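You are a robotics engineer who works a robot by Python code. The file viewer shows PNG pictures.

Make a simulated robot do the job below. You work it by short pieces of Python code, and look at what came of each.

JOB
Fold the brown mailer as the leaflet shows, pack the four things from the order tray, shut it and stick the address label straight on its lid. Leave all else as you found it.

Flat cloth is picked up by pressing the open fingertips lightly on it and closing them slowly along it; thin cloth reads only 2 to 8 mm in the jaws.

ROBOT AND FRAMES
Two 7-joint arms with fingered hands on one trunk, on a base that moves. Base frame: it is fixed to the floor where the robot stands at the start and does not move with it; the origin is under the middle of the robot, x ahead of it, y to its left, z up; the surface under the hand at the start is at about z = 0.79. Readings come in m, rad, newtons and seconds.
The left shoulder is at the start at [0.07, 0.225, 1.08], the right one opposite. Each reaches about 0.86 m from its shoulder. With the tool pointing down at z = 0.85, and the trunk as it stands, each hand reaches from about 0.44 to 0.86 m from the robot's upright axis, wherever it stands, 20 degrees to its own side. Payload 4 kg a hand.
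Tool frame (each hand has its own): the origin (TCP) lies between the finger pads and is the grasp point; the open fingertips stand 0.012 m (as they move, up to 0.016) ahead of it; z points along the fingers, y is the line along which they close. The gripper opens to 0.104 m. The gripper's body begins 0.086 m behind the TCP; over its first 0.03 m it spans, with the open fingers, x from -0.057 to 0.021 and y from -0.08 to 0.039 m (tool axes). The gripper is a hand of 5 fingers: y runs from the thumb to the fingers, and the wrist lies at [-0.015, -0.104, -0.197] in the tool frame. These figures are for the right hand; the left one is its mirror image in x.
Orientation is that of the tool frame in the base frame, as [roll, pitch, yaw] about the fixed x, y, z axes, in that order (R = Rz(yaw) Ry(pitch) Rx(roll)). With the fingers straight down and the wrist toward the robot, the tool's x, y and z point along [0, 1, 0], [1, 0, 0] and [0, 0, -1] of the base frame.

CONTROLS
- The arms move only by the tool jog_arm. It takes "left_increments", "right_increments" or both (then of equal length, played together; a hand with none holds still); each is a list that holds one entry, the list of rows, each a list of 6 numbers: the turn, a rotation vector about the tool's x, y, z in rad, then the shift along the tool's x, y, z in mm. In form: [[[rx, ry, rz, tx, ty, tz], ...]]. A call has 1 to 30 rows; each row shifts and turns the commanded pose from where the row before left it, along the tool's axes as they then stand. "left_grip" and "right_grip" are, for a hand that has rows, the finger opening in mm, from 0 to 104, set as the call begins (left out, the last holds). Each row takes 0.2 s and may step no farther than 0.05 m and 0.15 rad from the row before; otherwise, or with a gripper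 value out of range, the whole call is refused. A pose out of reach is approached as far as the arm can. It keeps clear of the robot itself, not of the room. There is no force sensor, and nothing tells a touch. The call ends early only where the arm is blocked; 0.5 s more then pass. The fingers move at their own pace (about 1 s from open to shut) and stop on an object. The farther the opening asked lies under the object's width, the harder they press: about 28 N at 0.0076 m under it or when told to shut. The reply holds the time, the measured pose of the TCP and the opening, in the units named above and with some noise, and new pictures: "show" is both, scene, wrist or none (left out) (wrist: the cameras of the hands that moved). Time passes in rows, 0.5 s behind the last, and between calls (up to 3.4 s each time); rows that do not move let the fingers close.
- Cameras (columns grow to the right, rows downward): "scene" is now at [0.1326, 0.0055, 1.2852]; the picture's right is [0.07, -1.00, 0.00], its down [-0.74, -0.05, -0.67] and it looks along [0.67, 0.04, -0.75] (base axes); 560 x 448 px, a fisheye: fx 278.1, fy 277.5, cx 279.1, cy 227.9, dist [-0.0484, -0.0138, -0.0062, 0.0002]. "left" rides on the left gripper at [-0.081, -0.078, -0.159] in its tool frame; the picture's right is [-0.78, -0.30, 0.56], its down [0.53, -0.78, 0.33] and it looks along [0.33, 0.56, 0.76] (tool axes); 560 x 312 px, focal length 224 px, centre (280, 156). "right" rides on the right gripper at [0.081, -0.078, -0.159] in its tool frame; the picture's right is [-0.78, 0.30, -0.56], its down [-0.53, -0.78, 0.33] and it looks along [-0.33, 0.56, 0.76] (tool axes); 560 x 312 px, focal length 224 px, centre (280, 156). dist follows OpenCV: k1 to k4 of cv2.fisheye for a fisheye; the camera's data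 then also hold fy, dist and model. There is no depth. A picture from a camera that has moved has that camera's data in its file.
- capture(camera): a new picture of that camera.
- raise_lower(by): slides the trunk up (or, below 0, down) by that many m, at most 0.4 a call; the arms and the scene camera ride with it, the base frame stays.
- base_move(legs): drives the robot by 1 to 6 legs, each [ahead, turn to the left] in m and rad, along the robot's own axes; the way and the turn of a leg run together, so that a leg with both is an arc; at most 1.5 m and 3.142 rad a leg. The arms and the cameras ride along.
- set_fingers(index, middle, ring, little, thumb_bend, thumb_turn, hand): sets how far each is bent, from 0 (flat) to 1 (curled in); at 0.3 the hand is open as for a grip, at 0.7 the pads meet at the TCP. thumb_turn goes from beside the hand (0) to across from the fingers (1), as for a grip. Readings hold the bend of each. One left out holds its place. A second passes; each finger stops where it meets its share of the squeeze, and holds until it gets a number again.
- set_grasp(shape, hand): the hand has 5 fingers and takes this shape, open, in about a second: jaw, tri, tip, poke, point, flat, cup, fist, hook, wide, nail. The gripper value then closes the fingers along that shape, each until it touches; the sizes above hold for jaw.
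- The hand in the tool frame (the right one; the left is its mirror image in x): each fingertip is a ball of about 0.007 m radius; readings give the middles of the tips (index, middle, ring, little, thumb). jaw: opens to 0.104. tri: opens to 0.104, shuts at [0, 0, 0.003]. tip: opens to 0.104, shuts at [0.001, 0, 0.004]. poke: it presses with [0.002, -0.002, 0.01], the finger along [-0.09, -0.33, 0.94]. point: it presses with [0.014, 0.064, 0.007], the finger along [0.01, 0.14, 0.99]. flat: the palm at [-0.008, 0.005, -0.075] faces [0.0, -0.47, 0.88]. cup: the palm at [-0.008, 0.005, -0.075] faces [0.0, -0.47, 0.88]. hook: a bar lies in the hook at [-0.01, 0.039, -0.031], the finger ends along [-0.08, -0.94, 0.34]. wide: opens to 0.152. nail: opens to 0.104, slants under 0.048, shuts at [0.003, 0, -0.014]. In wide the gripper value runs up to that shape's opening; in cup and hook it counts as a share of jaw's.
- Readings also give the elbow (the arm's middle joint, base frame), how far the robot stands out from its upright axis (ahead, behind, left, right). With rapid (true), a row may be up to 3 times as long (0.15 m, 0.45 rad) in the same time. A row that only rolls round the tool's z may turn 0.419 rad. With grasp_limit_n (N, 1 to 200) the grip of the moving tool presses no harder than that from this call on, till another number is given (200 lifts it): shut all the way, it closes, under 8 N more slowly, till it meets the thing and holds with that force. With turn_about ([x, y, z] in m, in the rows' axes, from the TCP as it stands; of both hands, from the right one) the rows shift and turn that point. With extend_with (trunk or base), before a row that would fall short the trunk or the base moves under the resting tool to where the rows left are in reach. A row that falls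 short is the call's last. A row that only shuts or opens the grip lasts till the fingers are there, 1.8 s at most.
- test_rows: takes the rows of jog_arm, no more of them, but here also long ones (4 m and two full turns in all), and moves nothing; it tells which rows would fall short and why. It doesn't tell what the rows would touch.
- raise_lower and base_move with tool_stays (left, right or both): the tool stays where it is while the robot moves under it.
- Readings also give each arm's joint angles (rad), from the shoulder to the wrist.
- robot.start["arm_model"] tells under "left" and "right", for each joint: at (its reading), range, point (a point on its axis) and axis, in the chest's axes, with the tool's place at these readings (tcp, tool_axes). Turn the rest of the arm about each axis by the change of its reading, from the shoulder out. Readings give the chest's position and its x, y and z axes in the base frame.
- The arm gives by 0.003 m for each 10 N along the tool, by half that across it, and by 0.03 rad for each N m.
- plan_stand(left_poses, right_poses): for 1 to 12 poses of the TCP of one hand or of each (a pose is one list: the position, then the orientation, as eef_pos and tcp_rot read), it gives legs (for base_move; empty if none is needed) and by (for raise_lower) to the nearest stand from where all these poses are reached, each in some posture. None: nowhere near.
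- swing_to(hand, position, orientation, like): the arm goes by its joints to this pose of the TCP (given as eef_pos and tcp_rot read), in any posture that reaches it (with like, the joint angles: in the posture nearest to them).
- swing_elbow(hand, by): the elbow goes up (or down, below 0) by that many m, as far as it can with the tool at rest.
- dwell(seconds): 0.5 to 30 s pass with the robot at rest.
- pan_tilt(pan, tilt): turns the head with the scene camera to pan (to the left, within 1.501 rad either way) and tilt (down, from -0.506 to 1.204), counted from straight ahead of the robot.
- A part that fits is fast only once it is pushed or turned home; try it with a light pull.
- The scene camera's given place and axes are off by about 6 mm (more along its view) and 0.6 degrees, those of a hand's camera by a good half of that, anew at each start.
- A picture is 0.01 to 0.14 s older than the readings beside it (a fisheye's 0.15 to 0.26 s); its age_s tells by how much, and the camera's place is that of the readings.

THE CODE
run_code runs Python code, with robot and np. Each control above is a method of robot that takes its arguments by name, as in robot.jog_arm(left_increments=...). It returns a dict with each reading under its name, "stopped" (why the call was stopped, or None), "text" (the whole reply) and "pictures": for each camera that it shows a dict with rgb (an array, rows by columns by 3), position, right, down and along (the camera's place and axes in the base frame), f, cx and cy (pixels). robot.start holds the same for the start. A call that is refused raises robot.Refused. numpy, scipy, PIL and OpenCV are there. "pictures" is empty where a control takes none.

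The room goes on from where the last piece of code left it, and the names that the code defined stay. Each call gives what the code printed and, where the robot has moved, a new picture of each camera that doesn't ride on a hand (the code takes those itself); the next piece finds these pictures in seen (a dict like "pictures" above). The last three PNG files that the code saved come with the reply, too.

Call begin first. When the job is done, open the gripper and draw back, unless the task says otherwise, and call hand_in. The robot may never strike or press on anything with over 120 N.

Request:
begin()

```text
The code runs in /workdir/runs/start0.
time_s: 0.0
left_eef_pos: [0.4519, 0.2331, 1.0089]
left_tcp_rot: [3.141, 0.0, 1.571]
left_gripper_width: 0.1039
left_shape: jaw
left_bend: [0.3, 0.3, 0.3, 0.3, 0.3, 0.97]
left_fingertips: [[-0.0064, 0.0585, 0.0031], [0.0107, 0.0591, 0.0039], [0.028, 0.0599, -0.0004], [0.0431, 0.0568, -0.0191], [0.0001, -0.0581, 0.0013]]
left_joint angles: [1.119, 0.862, -0.513, 2.276, 1.115, -2.009, 0.949]
left_elbow: [0.2789, 0.4707, 0.9985]
right_eef_pos: [0.5004, -0.1424, 1.0655]
right_tcp_rot: [-3.14, 0.001, 1.572]
right_gripper_width: 0.1037
right_shape: jaw
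right_bend: [0.3, 0.3, 0.3, 0.3, 0.3, 0.97]
right_fingertips: [[0.0064, 0.0584, 0.0028], [-0.0116, 0.0597, 0.0041], [-0.0283, 0.0592, -0.0003], [-0.0429, 0.0571, -0.0191], [0.0002, -0.0588, 0.0027]]
right_joint angles: [1.501, 0.602, -0.85, 2.002, 1.114, -2.011, 1.082]
right_elbow: [0.3501, -0.4004, 1.0731]
trunk travel left (down, up): [-0.575, 0.365]
robot x, y, heading: [0.0009, 0.0009, 0.001]
stands out: [0.576, 0.27, 0.548, 0.477]
chest position: [0.0008, 0.0002, 1.081]
chest axes: [[1.0, 0.0, -0.0002], [0.0, 1.0, -0.0001], [0.0002, 0.0001, 1.0]]
head pan, tilt: [0.065, 0.841]
at 0 s; pictures: scene
```

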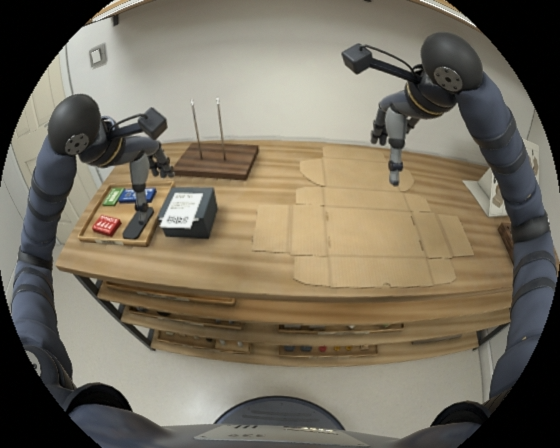

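```python
import cv2, json
from PIL import Image
print(robot.start.keys())
print(robot.start['arm_model'])
p=robot.start['pictures']['scene']
print({k:v for k,v in p.items() if k!='rgb'})
def save(img,name,scale=2):
    im=cv2.resize(img,None,fx=scale,fy=scale,interpolation=cv2.INTER_CUBIC)
    Image.fromarray(im).save(name)
save(p['rgb'],'s0.png',2.5)
for c in ['left','right']:
    r=robot.capture(camera=c)
    q=r['pictures'][c]
    print({k:v for k,v in q.items() if k!='rgb'})
    save(q['rgb'],c+'0.png',2)
```

```text
dict_keys(['stopped', 'text', 'time_s', 'left_eef_pos', 'left_tcp_rot', 'left_gripper_width', 'left_shape', 'left_bend', 'left_fingertips', 'left_joint angles', 'left_elbow', 'right_eef_pos', 'right_tcp_rot', 'right_gripper_width', 'right_shape', 'right_bend', 'right_fingertips', 'right_joint angles', 'right_elbow', 'trunk travel left (down, up)', 'robot x, y, heading', 'stands out', 'chest position', 'chest axes', 'head pan, tilt', 'pictures', 'arm_model'])
{'left': {'at': [1.11945, 0.86307, -0.51365, 2.27643, 1.11544, -2.0094, 0.94928], 'range': [[-1.15192, 2.96706], [-0.40143, 2.56563], [-2.56563, 2.56563], [0.03491, 2.51327], [-2.86234, 2.86234], [-2.00713, 2.00713], [-3.00197, 3.00197]], 'point': [[0.0698, 0.1549, 0.0001], [0.0698, 0.2249, 0.0001], [0.1277, 0.3002, -0.028], [0.2772, 0.4693, -0.081], [0.3118, 0.4037, -0.0122], [0.3467, 0.2486, 0.1262], [0.3798, 0.2486, 0.0823]], 'axis': [[0.0, -1.0, -0.0001], [0.436, 0.0, 0.8999], [-0.5851, -0.7598, 0.2834], [0.3813, -0.5662, -0.7308], [-0.1653, 0.736, -0.6565], [-0.6492, -0.5823, -0.4893], [-0.6019, 0.0, 0.7985]], 'slides': [False, False, False, False, False, False, False], 'tcp': [0.4511, 0.2336, -0.071], 'tool_axes': [[0.0, 1.0, 0.0], [1.0, 0.0, 0.0001], [0.0001, 0.0, -1.0]]}, 'right': {'at': [1.50098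, 0.60144, -0.84963, 2.00119, 1.113, -2.0101, 1.08141], 'range': [[-1.15192, 2.96706], [-0.40143, 2.56563], [-2.56563, 2.56563], [0.03491, 2.51327], [-2.86234, 2.86234], [-2.00713, 2.00713], [-3.00197, 3.00197]], 'point': [[0.0698, -0.1551, 0.0001], [0.0698, -0.2251, 0.0001], [0.1512, -0.2811, -0.0056], [0.3506, -0.3994, -0.0063], [0.3778, -0.3253, 0.057], [0.3955, -0.1569, 0.1826], [0.4286, -0.1569, 0.1386]], 'axis': [[0.0, -1.0, -0.0001], [-0.0697, 0.0001, -0.9976], [0.8225, -0.5658, -0.0575], [-0.3204, -0.5445, 0.7752], [0.0839, 0.7988, 0.5957], [0.7048, -0.4701, 0.5312], [0.6019, 0.0, -0.7986]], 'slides': [False, False, False, False, False, False, False], 'tcp': [0.5, -0.1419, -0.0147], 'tool_axes': [[0.0, 1.0, 0.0], [1.0, 0.0, 0.0001], [0.0001, 0.0, -1.0]]}}
{'position': array([0.1326, 0.0055, 1.2852]), 'right': array([ 0.0651, -0.9979,  0.    ]), 'down': array([-0.7439, -0.0485, -0.6666]), 'along': array([ 0.6652,  0.0433, -0.7454]), 'f': 278.1, 'cx': 279.1, 'cy': 227.9, 'fy': 277.5, 'dist': array([-0.0484, -0.0138, -0.0062,  0.0002]), 'model': 'fisheye', 'age_s': 0.195}
{'position': array([0.3728, 0.1534, 1.168 ]), 'right': array([-0.2966, -0.7759, -0.5569]), 'down': array([-0.7771,  0.535 , -0.3314]), 'along': array([ 0.555 ,  0.3345, -0.7616]), 'f': 223.6, 'cx': 280.0, 'cy': 156.0, 'age_s': 0.043}
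{'position': array([ 0.4225, -0.0603,  1.2247]), 'right': array([ 0.297 , -0.7755,  0.5572]), 'down': array([-0.7769, -0.5354, -0.3312]), 'along': array([ 0.5552, -0.3345, -0.7616]), 'f': 223.6, 'cx': 280.0, 'cy': 156.0, 'age_s': 0.051}
at 0 s; pictures: s0.png, left0.png, right0.png
```

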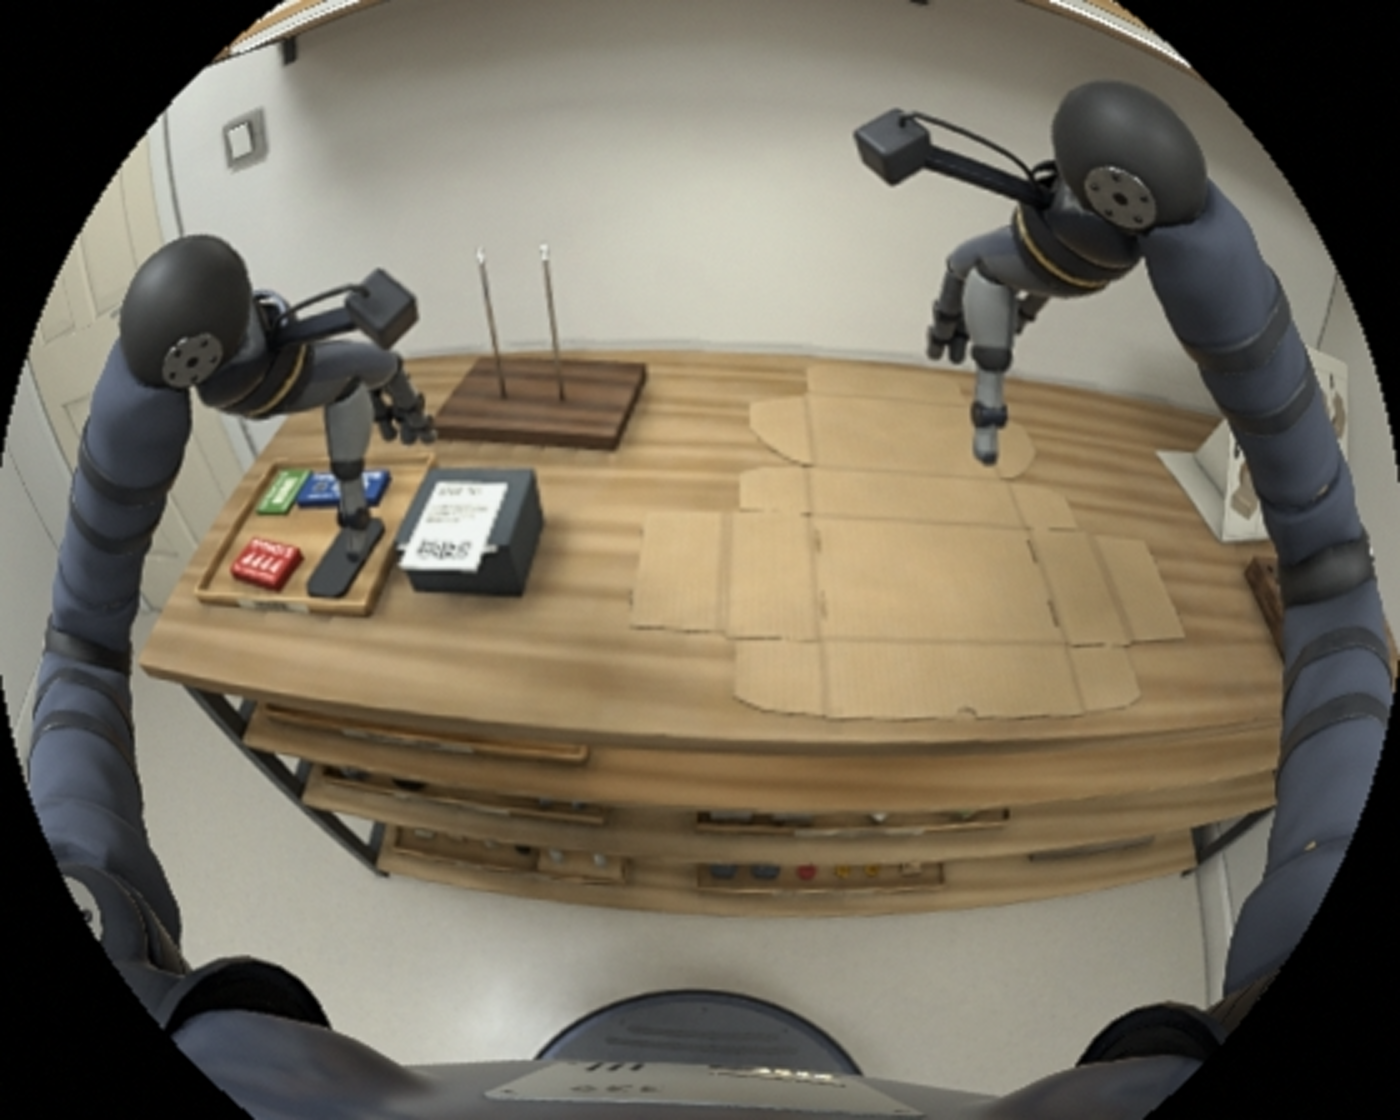

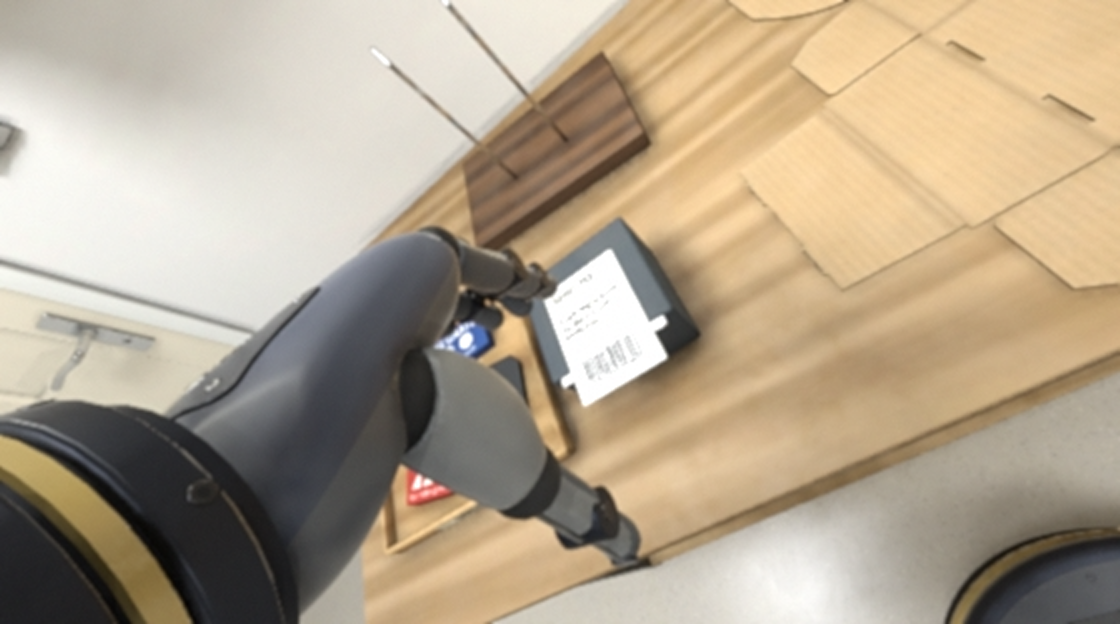

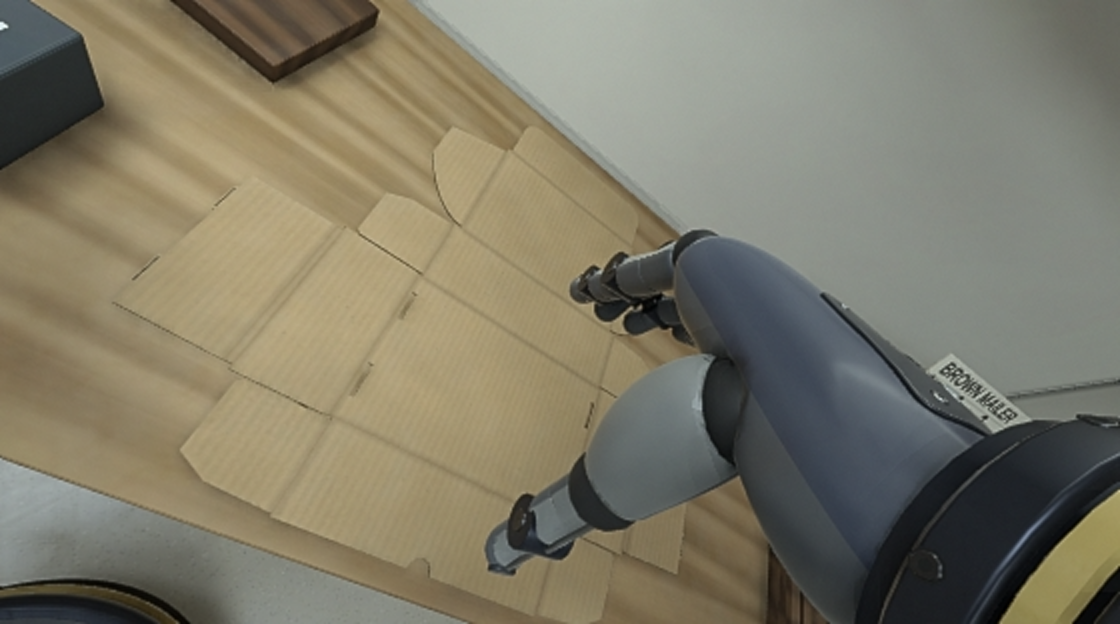

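```python
lib = r'''
import numpy as np, cv2
from PIL import Image, ImageDraw
from scipy.spatial.transform import Rotation as Rot, Slerp
np.set_printoptions(precision=4,suppress=True,linewidth=160)
def save(img,name,scale=2):
    im=cv2.resize(img,None,fx=scale,fy=scale,interpolation=cv2.INTER_CUBIC)
    Image.fromarray(im).save(name)
def crop(img,name,x0,y0,x1,y1,scale=4,grid=True):
    im=cv2.resize(img[y0:y1,x0:x1],None,fx=scale,fy=scale,interpolation=cv2.INTER_CUBIC)
    I=Image.fromarray(im); d=ImageDraw.Draw(I)
    if grid:
        st=10 if (x1-x0)<=160 else 20
        for x in range((x0//st+1)*st,x1,st):
            X=(x-x0+0.5)*scale; d.line([(X,0),(X,8)],fill=(255,0,0)); d.text((X-8,9),str(x),fill=(255,0,0))
        for y in range((y0//st+1)*st,y1,st):
            Y=(y-y0+0.5)*scale; d.line([(0,Y),(8,Y)],fill=(255,0,0)); d.text((10,Y-5),str(y),fill=(255,0,0))
    I.save(name)
def camR(p): return np.stack([p['right'],p['down'],p['along']],1)
def proj(p,P):
    P=np.atleast_2d(np.asarray(P,float)); c=(P-p['position'])@camR(p)
    if p.get('model')=='fisheye':
        r=np.hypot(c[:,0],c[:,1])+1e-12; th=np.arctan2(r,c[:,2]); k=p['dist']
        td=th*(1+k[0]*th**2+k[1]*th**4+k[2]*th**6+k[3]*th**8)
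        return np.stack([p['cx']+p['f']*td*c[:,0]/r,p['cy']+p['fy']*td*c[:,1]/r],1)
    z=np.where(c[:,2]>1e-3,c[:,2],1e-3)
    return np.stack([p['cx']+p['f']*c[:,0]/z,p['cy']+p['f']*c[:,1]/z],1)
def ray(p,u,v):
    if p.get('model')=='fisheye':
        a=(u-p['cx'])/p['f']; b=(v-p['cy'])/p['fy']; td=np.hypot(a,b)+1e-12; k=p['dist']; th=td
        for i in range(20):
            f=th*(1+k[0]*th**2+k[1]*th**4+k[2]*th**6+k[3]*th**8)-td
            th-=f/(1+3*k[0]*th**2+5*k[1]*th**4+7*k[2]*th**6+9*k[3]*th**8)
        c=np.array([np.sin(th)*a/td,np.sin(th)*b/td,np.cos(th)])
    else:
        c=np.array([(u-p['cx'])/p['f'],(v-p['cy'])/p['f'],1.]); c/=np.linalg.norm(c)
    d=camR(p)@c
    return d/np.linalg.norm(d)
def onz(p,u,v,z):
    d=ray(p,u,v); return p['position']+d*(z-p['position'][2])/d[2]
def onplane(p,u,v,P0,n):
    d=ray(p,u,v); n=np.asarray(n,float); return p['position']+d*((np.asarray(P0)-p['position'])@n)/(d@n)
def tri(obs):
    A=np.zeros((3,3)); b=np.zeros(3)
    for p,u,v in obs:
        d=ray(p,u,v); M=np.eye(3)-np.outer(d,d); A+=M; b+=M@p['position']
    X=np.linalg.solve(A,b)
    return X,[float(np.linalg.norm(np.cross(X-p['position'],ray(p,u,v)))) for p,u,v in obs]
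def ortho(p,x0,x1,y0,y1,z,res=0.001,name=None,step=0.05):
    xs=np.arange(x1,x0,-res); ys=np.arange(y1,y0,-res)
    X,Y=np.meshgrid(xs,ys,indexing='ij')
    uv=proj(p,np.stack([X.ravel(),Y.ravel(),np.full(X.size,z)],1)).astype(np.float32)
    im=cv2.remap(p['rgb'],uv[:,0].reshape(X.shape),uv[:,1].reshape(X.shape),cv2.INTER_CUBIC)
    if name:
        I=Image.fromarray(im); d=ImageDraw.Draw(I)
        for x in np.arange(np.ceil(x0/step)*step,x1,step):
            r=(x1-x)/res; d.line([(0,r),(10,r)],fill=(255,0,0)); d.text((12,r-5),'%.2f'%x,fill=(255,0,0))
            for y in np.arange(np.ceil(y0/step)*step,y1,step):
                c=(y1-y)/res; d.line([(c-2,r),(c+2,r)],fill=(255,0,0)); d.line([(c,r-2),(c,r+2)],fill=(255,0,0))
        for y in np.arange(np.ceil(y0/step)*step,y1,step):
            c=(y1-y)/res; d.line([(c,0),(c,10)],fill=(255,0,0)); d.text((c-12,11),'%.2f'%y,fill=(255,0,0))
        I.save(name)
    return im
def rpy2R(r): return Rot.from_euler('xyz',r).as_matrix()
def R2rpy(R): return Rot.from_matrix(R).as_euler('xyz')
def Rx(a): return Rot.from_euler('x',a,degrees=True).as_matrix()
def Ry(a): return Rot.from_euler('y',a,degrees=True).as_matrix()
def Rz(a): return Rot.from_euler('z',a,degrees=True).as_matrix()
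R0=np.array([[0,1,0],[1,0,0],[0,0,-1.]])
'''
open('lib.py','w').write(lib)
exec(lib)
r=robot.pan_tilt(pan=-0.8,tilt=0.6)
save(r['pictures']['scene']['rgb'],'s1.png',2.5)
ortho(robot.start['pictures']['scene'],0.3,0.95,-0.7,0.6,0.79,name='o0.png')
print(r['text'])
```

```text
time_s: 1.6
left_eef_pos: [0.4519, 0.2331, 1.0089]
left_tcp_rot: [3.141, 0.0, 1.571]
left_gripper_width: 0.1039
left_shape: jaw
left_bend: [0.3, 0.3, 0.3, 0.3, 0.3, 0.97]
left_fingertips: [[-0.0064, 0.0585, 0.0031], [0.0107, 0.0591, 0.0039], [0.028, 0.0599, -0.0004], [0.0431, 0.0568, -0.0191], [0.0001, -0.0581, 0.0013]]
left_joint angles: [1.119, 0.862, -0.513, 2.276, 1.115, -2.009, 0.949]
left_elbow: [0.2789, 0.4707, 0.9985]
right_eef_pos: [0.5004, -0.1424, 1.0655]
right_tcp_rot: [-3.14, 0.001, 1.572]
right_gripper_width: 0.1037
right_shape: jaw
right_bend: [0.3, 0.3, 0.3, 0.3, 0.3, 0.97]
right_fingertips: [[0.0064, 0.0584, 0.0028], [-0.0116, 0.0597, 0.0041], [-0.0283, 0.0592, -0.0003], [-0.0429, 0.0571, -0.0191], [0.0002, -0.0588, 0.0027]]
right_joint angles: [1.501, 0.602, -0.85, 2.002, 1.114, -2.011, 1.082]
right_elbow: [0.3501, -0.4004, 1.0731]
trunk travel left (down, up): [-0.575, 0.365]
robot x, y, heading: [0.0009, 0.0009, 0.001]
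stands out: [0.576, 0.27, 0.548, 0.477]
chest position: [0.0008, 0.0001, 1.081]
chest axes: [[1.0, 0.0, -0.0002], [0.0, 1.0, 0.0], [0.0002, 0.0, 1.0]]
head pan, tilt: [-0.798, 0.6]
at 2 s; pictures: scene, s1.png, o0.png
```

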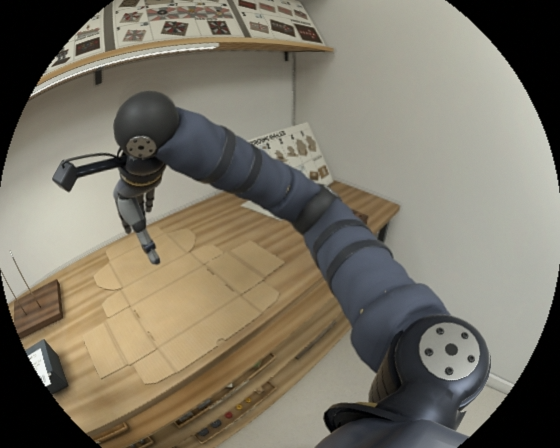

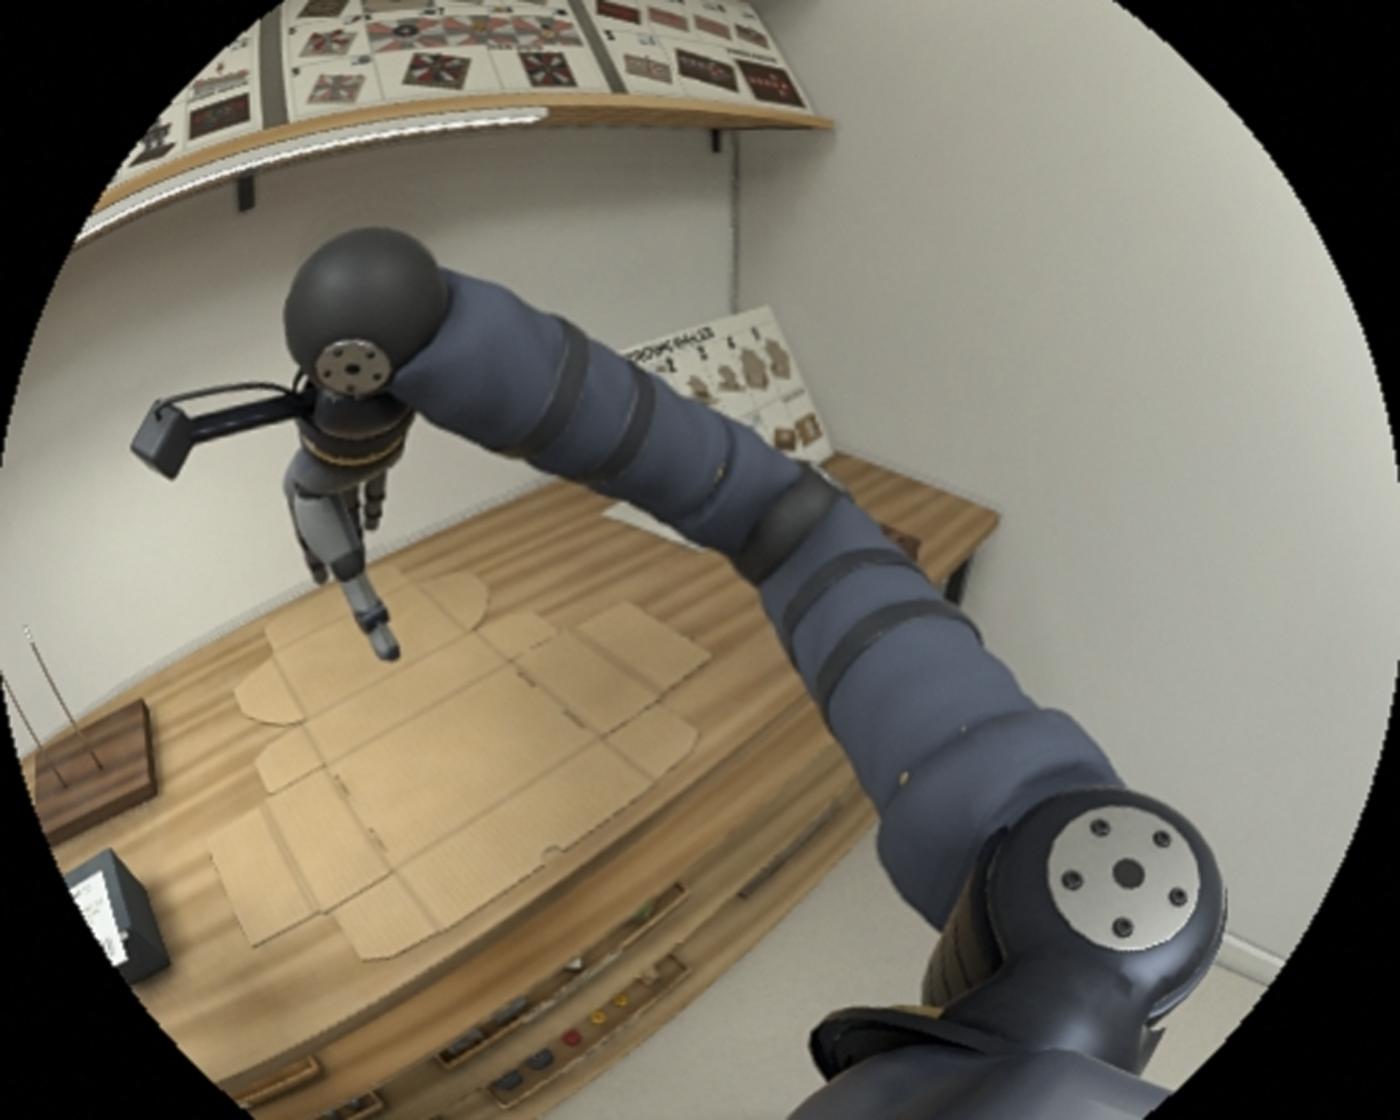

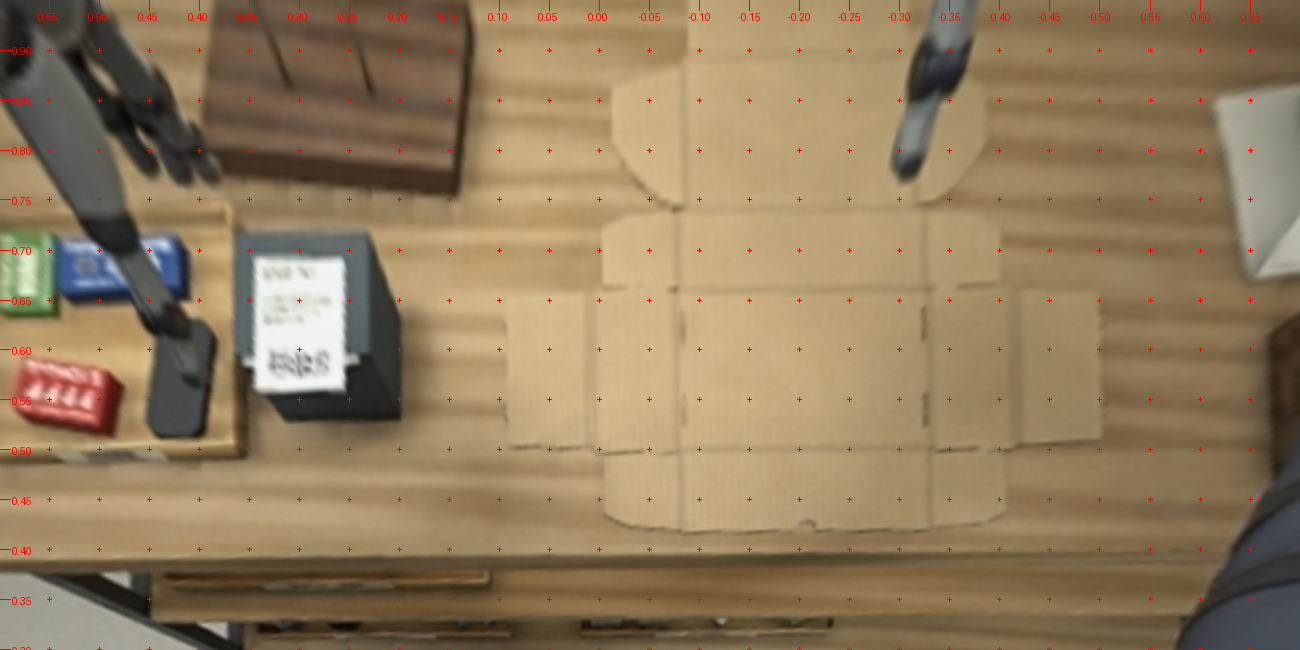

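```python
lib2 = r'''
S={'last':None,'cmd':{}}
def upd(r):
    if r is not None and 'left_eef_pos' in r: S['last']=r
    return r
def meas(h):
    r=S['last']; return np.array(r[h+'_eef_pos']),rpy2R(r[h+'_tcp_rot'])
def sync(h=None):
    for k in ([h] if h else ['left','right']): S['cmd'][k]=meas(k)
def cmd(h): return S['cmd'][h][0].copy(),S['cmd'][h][1].copy()
def rows_from(p,R,poses):
    rows=[]
    for q,Q in poses:
        rv=Rot.from_matrix(R.T@Q).as_rotvec(); t=R.T@(np.asarray(q)-p)*1000
        rows.append([float(x) for x in list(rv)+list(t)]); p,R=np.asarray(q,float),Q
    return rows
def interp(a,b,n):
    rv=Rot.from_matrix(a[1].T@b[1]).as_rotvec()
    return [(a[0]+(np.asarray(b[0])-a[0])*i/n,a[1]@Rot.from_rotvec(rv*i/n).as_matrix()) for i in range(1,n+1)]
def nsteps(a,b,v,w):
    return max(1,int(np.ceil(max(np.linalg.norm(np.asarray(b[0])-a[0])/v,np.linalg.norm(Rot.from_matrix(a[1].T@b[1]).as_rotvec())/w)-1e-6)))
def err(h):
    p,R=meas(h); q,Q=S['cmd'][h]
    return (p-q)*1000, np.degrees(Rot.from_matrix(R@Q.T).as_rotvec())
def report(hs=('left','right')):
    r=S['last']
    for h in hs:
        e,a=err(h)
        print(h,'p',np.array(r[h+'_eef_pos']),'err mm',np.round(e,1),'deg',np.round(a,1),'w',r[h+'_gripper_width'],'q',np.round(r[h+'_joint angles'],2))
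def play(left=None,right=None,lg=None,rg=None,quiet=False,**kw):
    P={'left':left,'right':right}; G={'left':lg,'right':rg}
    hs=[h for h in P if P[h] is not None]
    n=max(len(P[h]) for h in hs)
    for h in hs: P[h]=list(P[h])+[P[h][-1]]*(n-len(P[h]))
    r=None
    for i in range(0,n,30):
        a=dict(kw)
        for h in hs:
            a[h+'_increments']=[rows_from(*S['cmd'][h],P[h][i:i+30])]
            if G[h] is not None and i==0: a[h+'_grip']=float(G[h])
        r=upd(robot.jog_arm(**a))
        for h in hs: S['cmd'][h]=(np.array(P[h][min(i+30,n)-1][0],float),P[h][min(i+30,n)-1][1])
        if r['stopped']:
            print('STOPPED',r['stopped']); report(hs)
            for h in hs: sync(h)
            return r
    if not quiet: report(hs)
    return r
def go(left=None,right=None,v=0.03,w=0.1,**kw):
    T={'left':left,'right':right}; n=1
    for h in T:
        if T[h] is not None:
            p,R=T[h]; T[h]=(cmd(h)[0] if p is None else np.array(p,float),cmd(h)[1] if R is None else R)
            n=max(n,nsteps(S['cmd'][h],T[h],v,w))
    return play(**{h:interp(S['cmd'][h],T[h],n) for h in T if T[h] is not None},**kw)
def test(h,poses):
    r=robot.test_rows(**{h+'_increments':[rows_from(*S['cmd'][h],poses)]}); return r['text']
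def cap(c):
    r=upd(robot.capture(camera=c)); return r['pictures'][c]
def swing(h,p,R,like=None):
    a=dict(hand=h,position=[float(x) for x in p],orientation=[float(x) for x in R2rpy(R)])
    if like is not None: a['like']=[float(x) for x in like]
    r=upd(robot.swing_to(**a)); S['cmd'][h]=(np.array(p,float),R)
    if r['stopped']: print('STOPPED',r['stopped']); sync(h)
    report([h]); return r
AM=robot.start['arm_model']
def fk(h,q,full=False):
    m=AM[h]; R=np.eye(3); t=np.zeros(3); pts=[]; axs=[]
    for i in range(7):
        a=np.array(m['axis'][i]); a=a/np.linalg.norm(a); pt=np.array(m['point'][i])
        pts.append(R@pt+t); axs.append(R@a)
        th=q[i]-m['at'][i]; K=np.array([[0,-a[2],a[1]],[a[2],0,-a[0]],[-a[1],a[0],0]])
        Ri=np.eye(3)+np.sin(th)*K+(1-np.cos(th))*K@K
        t=R@(pt-Ri@pt)+t; R=R@Ri
    p=R@np.array(m['tcp'])+t; Q=R@np.array(m['tool_axes']).T
    return (p,Q,np.array(pts),np.array(axs)) if full else (p,Q)
def chest():
    r=S['last']; return np.array(r['chest position']),np.array(r['chest axes']).T
def ik(h,p,R,q0=None,ch=None,margin=0.03,it=80):
    c,C=ch if ch is not None else chest()
    p=C.T@(np.asarray(p)-c); R=C.T@R
    rg=np.array(AM[h]['range']); lo=rg[:,0]+margin; hi=rg[:,1]-margin
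    q=np.clip(np.array(S['last'][h+'_joint angles'] if q0 is None else q0,float),lo,hi)
    for k in range(it):
        P,Q,pts,axs=fk(h,q,True)
        e=np.r_[p-P,0.3*Rot.from_matrix(R@Q.T).as_rotvec()]
        if np.linalg.norm(e)<2e-4: break
        J=np.vstack([np.cross(axs,P-pts).T,0.3*axs.T]); free=np.ones(7,bool)
        for _ in range(3):
            Jf=J*free; dq=Jf.T@np.linalg.solve(Jf@Jf.T+1e-4*np.eye(6),e)
            bad=((q<=lo+1e-9)&(dq<0))|((q>=hi-1e-9)&(dq>0))
            if not bad.any(): break
            free&=~bad
        dq*=min(1,0.3/(np.abs(dq).max()+1e-9)); q=np.clip(q+dq,lo,hi)
    return q,float(np.linalg.norm(e)),pts@C.T+c
CAM={'right':(np.array([0.081,-0.078,-0.159]),np.array([[-0.7755,0.297,-0.5572],[-0.535,-0.777,0.3312],[-0.3345,0.5552,0.7616]]).T),
     'left':(np.array([-0.081,-0.078,-0.159]),np.array([[-0.7755,-0.297,0.5572],[0.535,-0.777,0.3312],[0.3345,0.5552,0.7616]]).T)}
def alongline(h,R): return R@CAM[h][1][:,2]
'''
open('lib2.py','w').write(lib2)
exec(lib2)
upd(r); sync()
s1=r['pictures']['scene']; s0=robot.start['pictures']['scene']
for h in ['left','right']:
    P,Q=fk(h,r[h+'_joint angles']); print(P+chest()[0],meas(h)[0])
print('leaflet foot',onz(s1,605/2.5,513/2.5,0.79),onz(s1,830/2.5,458/2.5,0.79))
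print('table corner',onz(s1,998/2.5,515/2.5,0.79),onz(s1,835/2.5,452/2.5,0.79))
print('wall base',onz(s0,700/2.5,350/2.5,0.79))
d=ray(s1,765/2.5,305/2.5); print(d)
print('shelf rays',ray(s1,545/2.5,100/2.5),ray(s1,835/2.5,122/2.5),ray(s1,718/2.5,135/2.5))
Rt=Rz(-20)@R0
print(test('right',[(np.array([0.50,-0.42,1.06]),Rt)]))
```

```text
[0.4521 0.2334 1.0101] [0.4519 0.2331 1.0089]
[ 0.5004 -0.142   1.0661] [ 0.5004 -0.1424  1.0655]
leaflet foot [ 0.8494 -0.619   0.79  ] [ 0.7206 -1.0247  0.79  ]
table corner [ 0.4032 -1.0624  0.79  ] [ 0.7292 -1.0534  0.79  ]
wall base [0.9904 0.0582 0.79  ]
[ 0.611  -0.7629 -0.2111]
shelf rays [ 0.8269 -0.5519  0.1076] [ 0.55   -0.8321  0.0709] [ 0.6773 -0.7346  0.0418]
every row is in reach
right fingertips at the last pose, as now bent (base frame): [[0.556, -0.434, 1.056], [0.551, -0.45, 1.055], [0.545, -0.466, 1.059], [0.538, -0.479, 1.078], [0.444, -0.399, 1.057]]
at 2 s; pictures: scene
```

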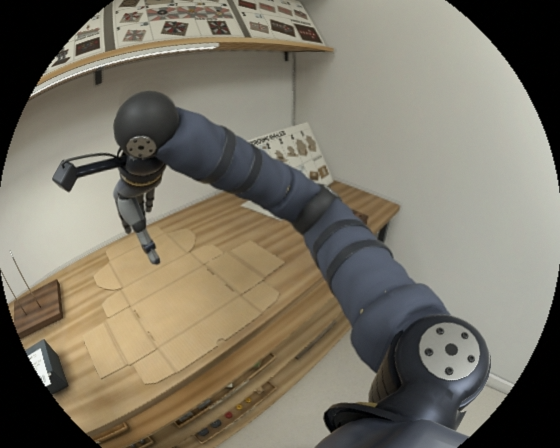

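```python
def aim(h,campos,target,uv,roll):
    # tool pose so that camera at campos sees target at pixel uv
    c,Rc=CAM[h]; d=np.array([(uv[0]-280)/223.6,(uv[1]-156)/223.6,1]); d=Rc@(d/np.linalg.norm(d))
    w=np.array(target)-np.array(campos); w=w/np.linalg.norm(w)
    a=R0@d; ax=np.cross(a,w); R=Rot.from_rotvec(ax/np.linalg.norm(ax)*np.arccos(a@w)).as_matrix()@R0
    R=Rot.from_rotvec(w*np.radians(roll)).as_matrix()@R
    return np.array(campos)-R@c,R
for roll in [-60,-30,0,30,60,90]:
    p,R=aim('right',[0.50,-0.52,1.10],[0.72,-0.85,0.92],(190,120),roll)
    q,e,pts=ik('right',p,R)
    print(roll,p,R[:,2],'camdown',(R@CAM['right'][1])[:,1],round(e,4),q,'elbow',pts[3],'wrist',pts[5])
```

```text
-60 [ 0.6092 -0.6807  1.1133] [ 0.0507 -0.9733 -0.2238] camdown [-0.5261 -0.5219  0.6711] 0.0 [ 1.65    1.1725 -1.2817  1.3075  0.5337 -1.2169 -0.7214] elbow [ 0.2153 -0.5217  1.0982] wrist [ 0.5064 -0.5046  1.2054]
-30 [ 0.5679 -0.7025  1.1028] [-0.0146 -0.8837 -0.4678] camdown [-0.8277 -0.4978  0.2583] 0.0 [ 1.5471  1.3008 -1.1608  1.4152  0.4876 -1.211  -0.2148] elbow [ 0.1765 -0.5381  1.0865] wrist [ 0.4653 -0.5293  1.2005]
0 [ 0.5316 -0.7102  1.0725] [ 0.0399 -0.731  -0.6812] camdown [-0.9275 -0.3103 -0.2075] 0.0 [ 1.367   1.4418 -1.0517  1.5522  0.4489 -1.2123  0.3839] elbow [ 0.1311 -0.55    1.0787] wrist [ 0.4264 -0.541   1.1745]
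30 [ 0.5101 -0.7017  1.0307] [ 0.1994 -0.5561 -0.8068] camdown [-0.7988 -0.0097 -0.6012] 0.0 [ 1.1541  1.557  -0.987   1.6824  0.4141 -1.2302  1.0672] elbow [ 0.0945 -0.5547  1.0825] wrist [ 0.4003 -0.5365  1.1342]
60 [ 0.5091 -0.6793  0.9884] [ 0.4213 -0.4059 -0.811 ] camdown [-0.476   0.3235 -0.8176] 0.0 [ 0.9434  1.5898 -0.9242  1.7737  0.38   -1.2905  1.7511] elbow [ 0.0855 -0.5552  1.0851] wrist [ 0.3938 -0.517   1.0906]
90 [ 0.5288 -0.6491  0.957 ] [ 0.6461 -0.3206 -0.6926] camdown [-0.0456  0.6    -0.7985] 0.0 [ 0.8093  1.5092 -0.8531  1.8018  0.3492 -1.3896  2.3398] elbow [ 0.1053 -0.5534  1.0662] wrist [ 0.4087 -0.4878  1.0552]
at 2 s; pictures: none, as the robot has not moved
```

```python
p,R=aim('right',[0.50,-0.52,1.10],[0.72,-0.85,0.92],(190,120),0)
go(right=(p,R),v=0.03)
a=cap('right'); save(a['rgb'],'a.png',2.5)
s2=cap('scene'); save(s2['rgb'],'s2.png',2.5)
```

```text
right p [ 0.5316 -0.7094  1.0714] err mm [-0.   0.8 -1.1] deg [ 0.4 -0.1 -0. ] w 0.1038 q [ 1.52  1.45 -1.23  1.55  0.47 -1.2   0.41]
at 6 s; pictures: scene, a.png, s2.png
```

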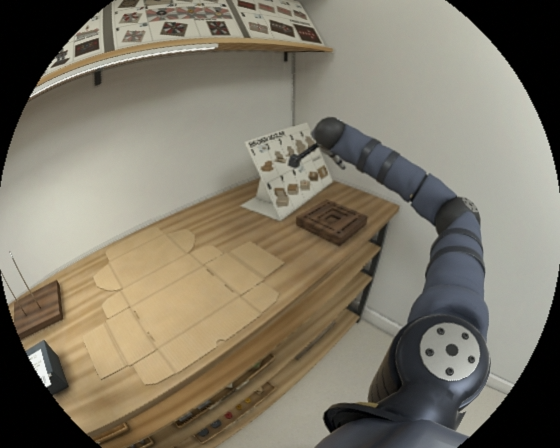

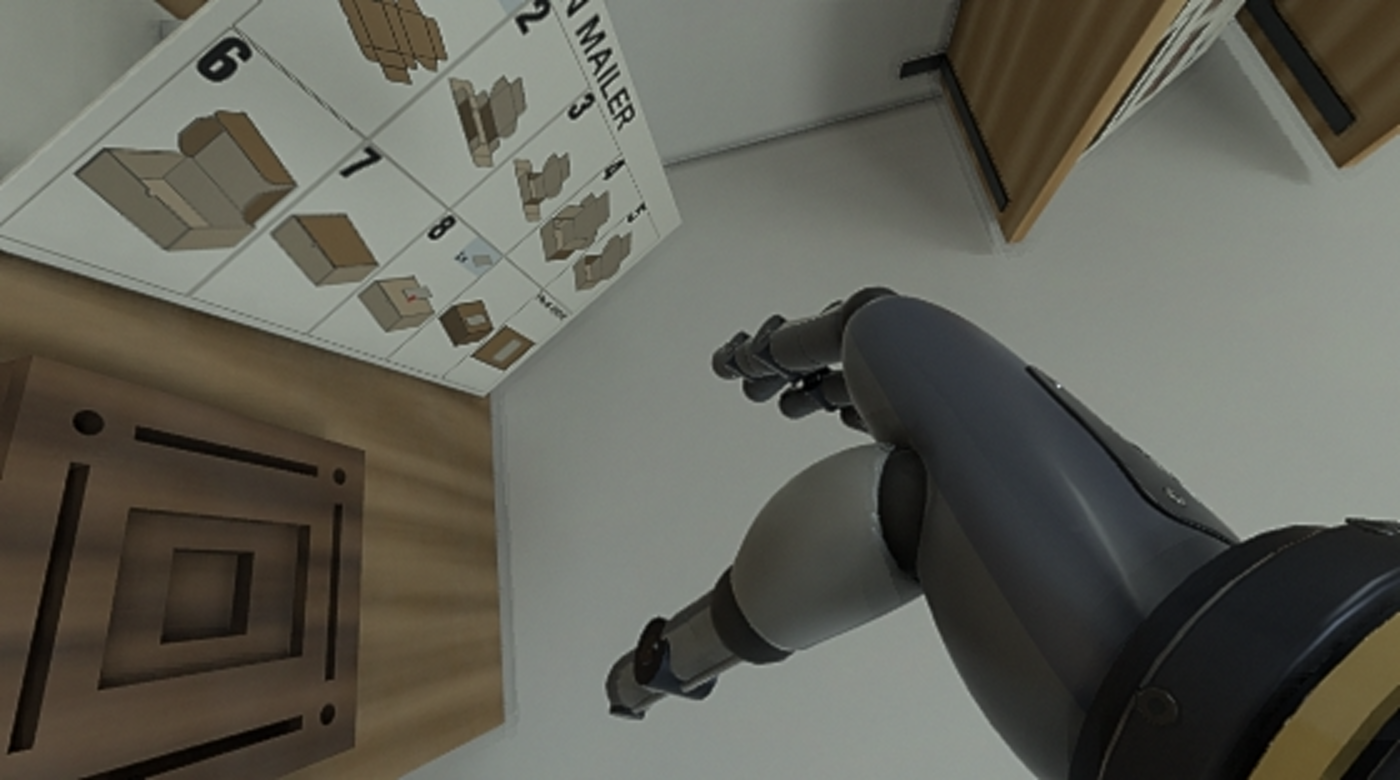

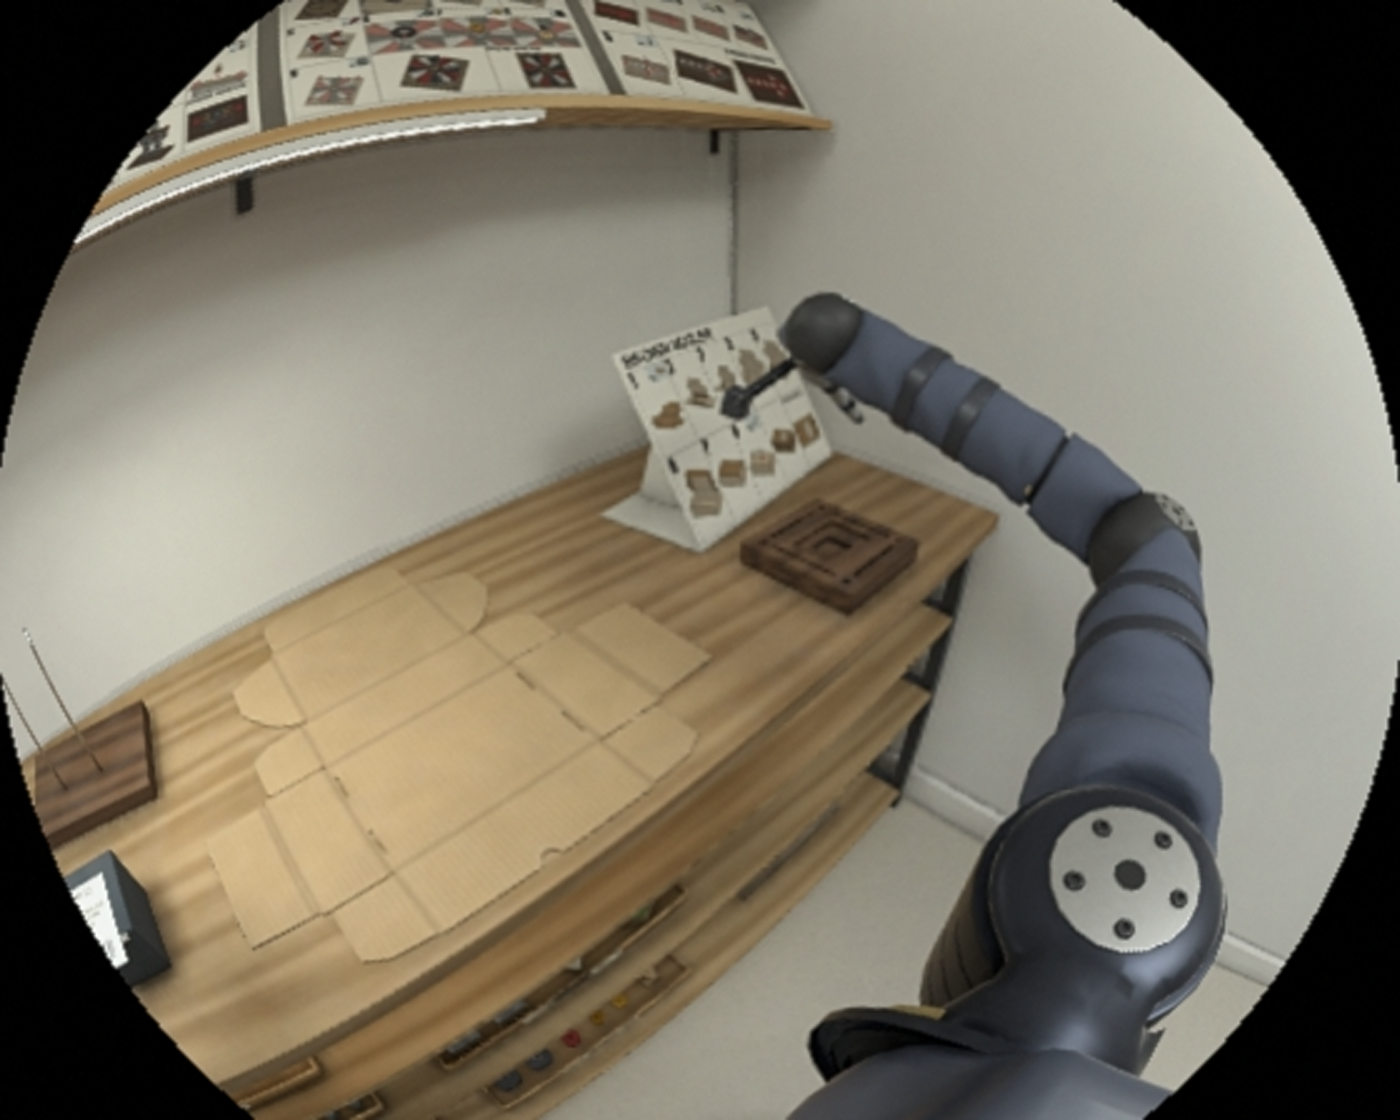

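```python
k=2.5
def uvk(u,v,k=2.5): return ((u+0.5)/k-0.5,(v+0.5)/k-0.5)
TR=tri([(a,*uvk(682,222)),(s2,*uvk(768,306))]); print('TR',TR)
BR=tri([(a,*uvk(487,397)),(s2,*uvk(833,453))]); print('BR',BR)
BL=onz(s2,*uvk(701,548),0.79); print('BL',BL)
print('shelf corner',tri([(a,*uvk(1015,242)),(s2,*uvk(831,126))]))
print('table corner',tri([(a,*uvk(503,722)),(s2,*uvk(997,516))]))
n=np.cross(BR[0]-BL,TR[0]-BR[0]); n/=np.linalg.norm(n); print(n)
TL=onplane(s2,*uvk(612,353),BL,n); print(TL)
```

```text
TR (array([ 0.816 , -0.9463,  1.0655]), [0.0008727363048852952, 0.0008727363048851911])
BR (array([ 0.7574, -1.0949,  0.7794]), [0.01039765729571034, 0.010397657295710093])
BL [ 0.6807 -0.6519  0.79  ]
shelf corner (array([ 0.7772, -1.0539,  1.3864]), [0.00039748175280548113, 0.00039748175280529503])
table corner (array([ 0.4153, -1.0993,  0.7815]), [0.009317411443321846, 0.009317411443321922])
[-0.9443 -0.1702  0.2817]
[ 0.751  -0.5706  1.0747]
at 6 s; pictures: none, as the robot has not moved
```

```python
side=np.array([0.168,0.033,0]); side/=np.linalg.norm(side); along=np.cross(side,[0,0,1.])
TL=onplane(s2,*uvk(612,353),BL,along); print(TL,along)
up=TL-BL; H=np.linalg.norm(up); up/=H; nl=np.cross(along,up); print(H,up,nl)
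BR2=onplane(s2,*uvk(833,453),BL,nl); print(BR2,onplane(s2,*uvk(768,306),BL,nl), onplane(a,*uvk(682,222),BL,nl),onplane(a,*uvk(487,397),BL,nl))
def leaf(p,name,res=0.0003,W=0.42,Hh=0.32,u0=-0.01,v0=-0.01):
    us=np.arange(u0,u0+W,res); vs=np.arange(v0+Hh,v0,-res); V,U=np.meshgrid(vs,us,indexing='ij')
    P=BL+U.ravel()[:,None]*along+V.ravel()[:,None]*up
    uv=proj(p,P).astype(np.float32)
    im=cv2.remap(p['rgb'],uv[:,0].reshape(U.shape),uv[:,1].reshape(U.shape),cv2.INTER_CUBIC)
    im=np.clip(im*1.5,0,255).astype(np.uint8)
    Image.fromarray(im).save(name); return im
leaf(a,'l1.png')
for roll in [-90,-60,-30,0,30,60]:
    tg=BL+along*0.12+up*0.15
    p,R=aim('right',tg+nl*0.28,tg,(170,115),roll)
    q,e,pts=ik('right',p,R)
    tips=p+np.array(S['last']['right_fingertips'])@R.T
    print(roll,p,'clr',((tips-BL)@nl).min().round(3),round(e,4),q,'elbow',pts[3],'wrist',pts[5])
```

```text
[ 0.8194 -0.6247  1.0496] [ 0.1927 -0.9812  0.    ]
0.2955599885937606 [0.4689 0.0921 0.8784] [-0.8619 -0.1693  0.4779]
[ 0.7561 -1.0871  0.7717] [ 0.8957 -1.0479  1.0374] [ 0.9107 -1.0723  1.0558] [ 0.7659 -1.12    0.7777]
-90 [ 0.7272 -0.7941  1.0642] clr 0.083 0.1097 [ 1.4947  1.0193 -0.6846  0.4118  1.845  -1.1107 -2.5057] elbow [ 0.2787 -0.4787  1.1196] wrist [ 0.4738 -0.7183  1.1515]
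-60 [ 0.7231 -0.8418  1.04  ] clr 0.083 0.176 [ 1.708   0.9136 -0.6231  0.0649  1.6758 -1.2652 -2.2061] elbow [ 0.2556 -0.4986  1.0882] wrist [ 0.461  -0.7224  1.1532]
-30 [ 0.7062 -0.8716  0.9988] clr 0.083 0.1986 [ 1.6373  0.9373 -0.5193  0.0649  1.6123 -1.2141 -1.7445] elbow [ 0.2506 -0.5019  1.073 ] wrist [ 0.4518 -0.7327  1.1256]
0 [ 0.6809 -0.8757  0.9518] clr 0.083 0.1946 [ 1.3106  1.0337 -0.4056  0.3649  1.6537 -1.1321 -1.0902] elbow [ 0.2665 -0.4906  1.0942] wrist [ 0.4449 -0.7449  1.089 ]
30 [ 0.654  -0.8529  0.9114] clr 0.083 0.1692 [ 1.4393  0.9732 -0.4184  0.0649  1.5499 -1.122  -0.7391] elbow [ 0.2364 -0.5073  1.0374] wrist [ 0.4331 -0.7472  1.0531]
60 [ 0.6328 -0.8093  0.8885] clr 0.083 0.1212 [ 1.3633  0.9793 -0.3984  0.0649  1.5076 -1.1084 -0.1946] elbow [ 0.2311 -0.5081  1.0249] wrist [ 0.4264 -0.7497  1.0265]
at 6 s; pictures: l1.png
```

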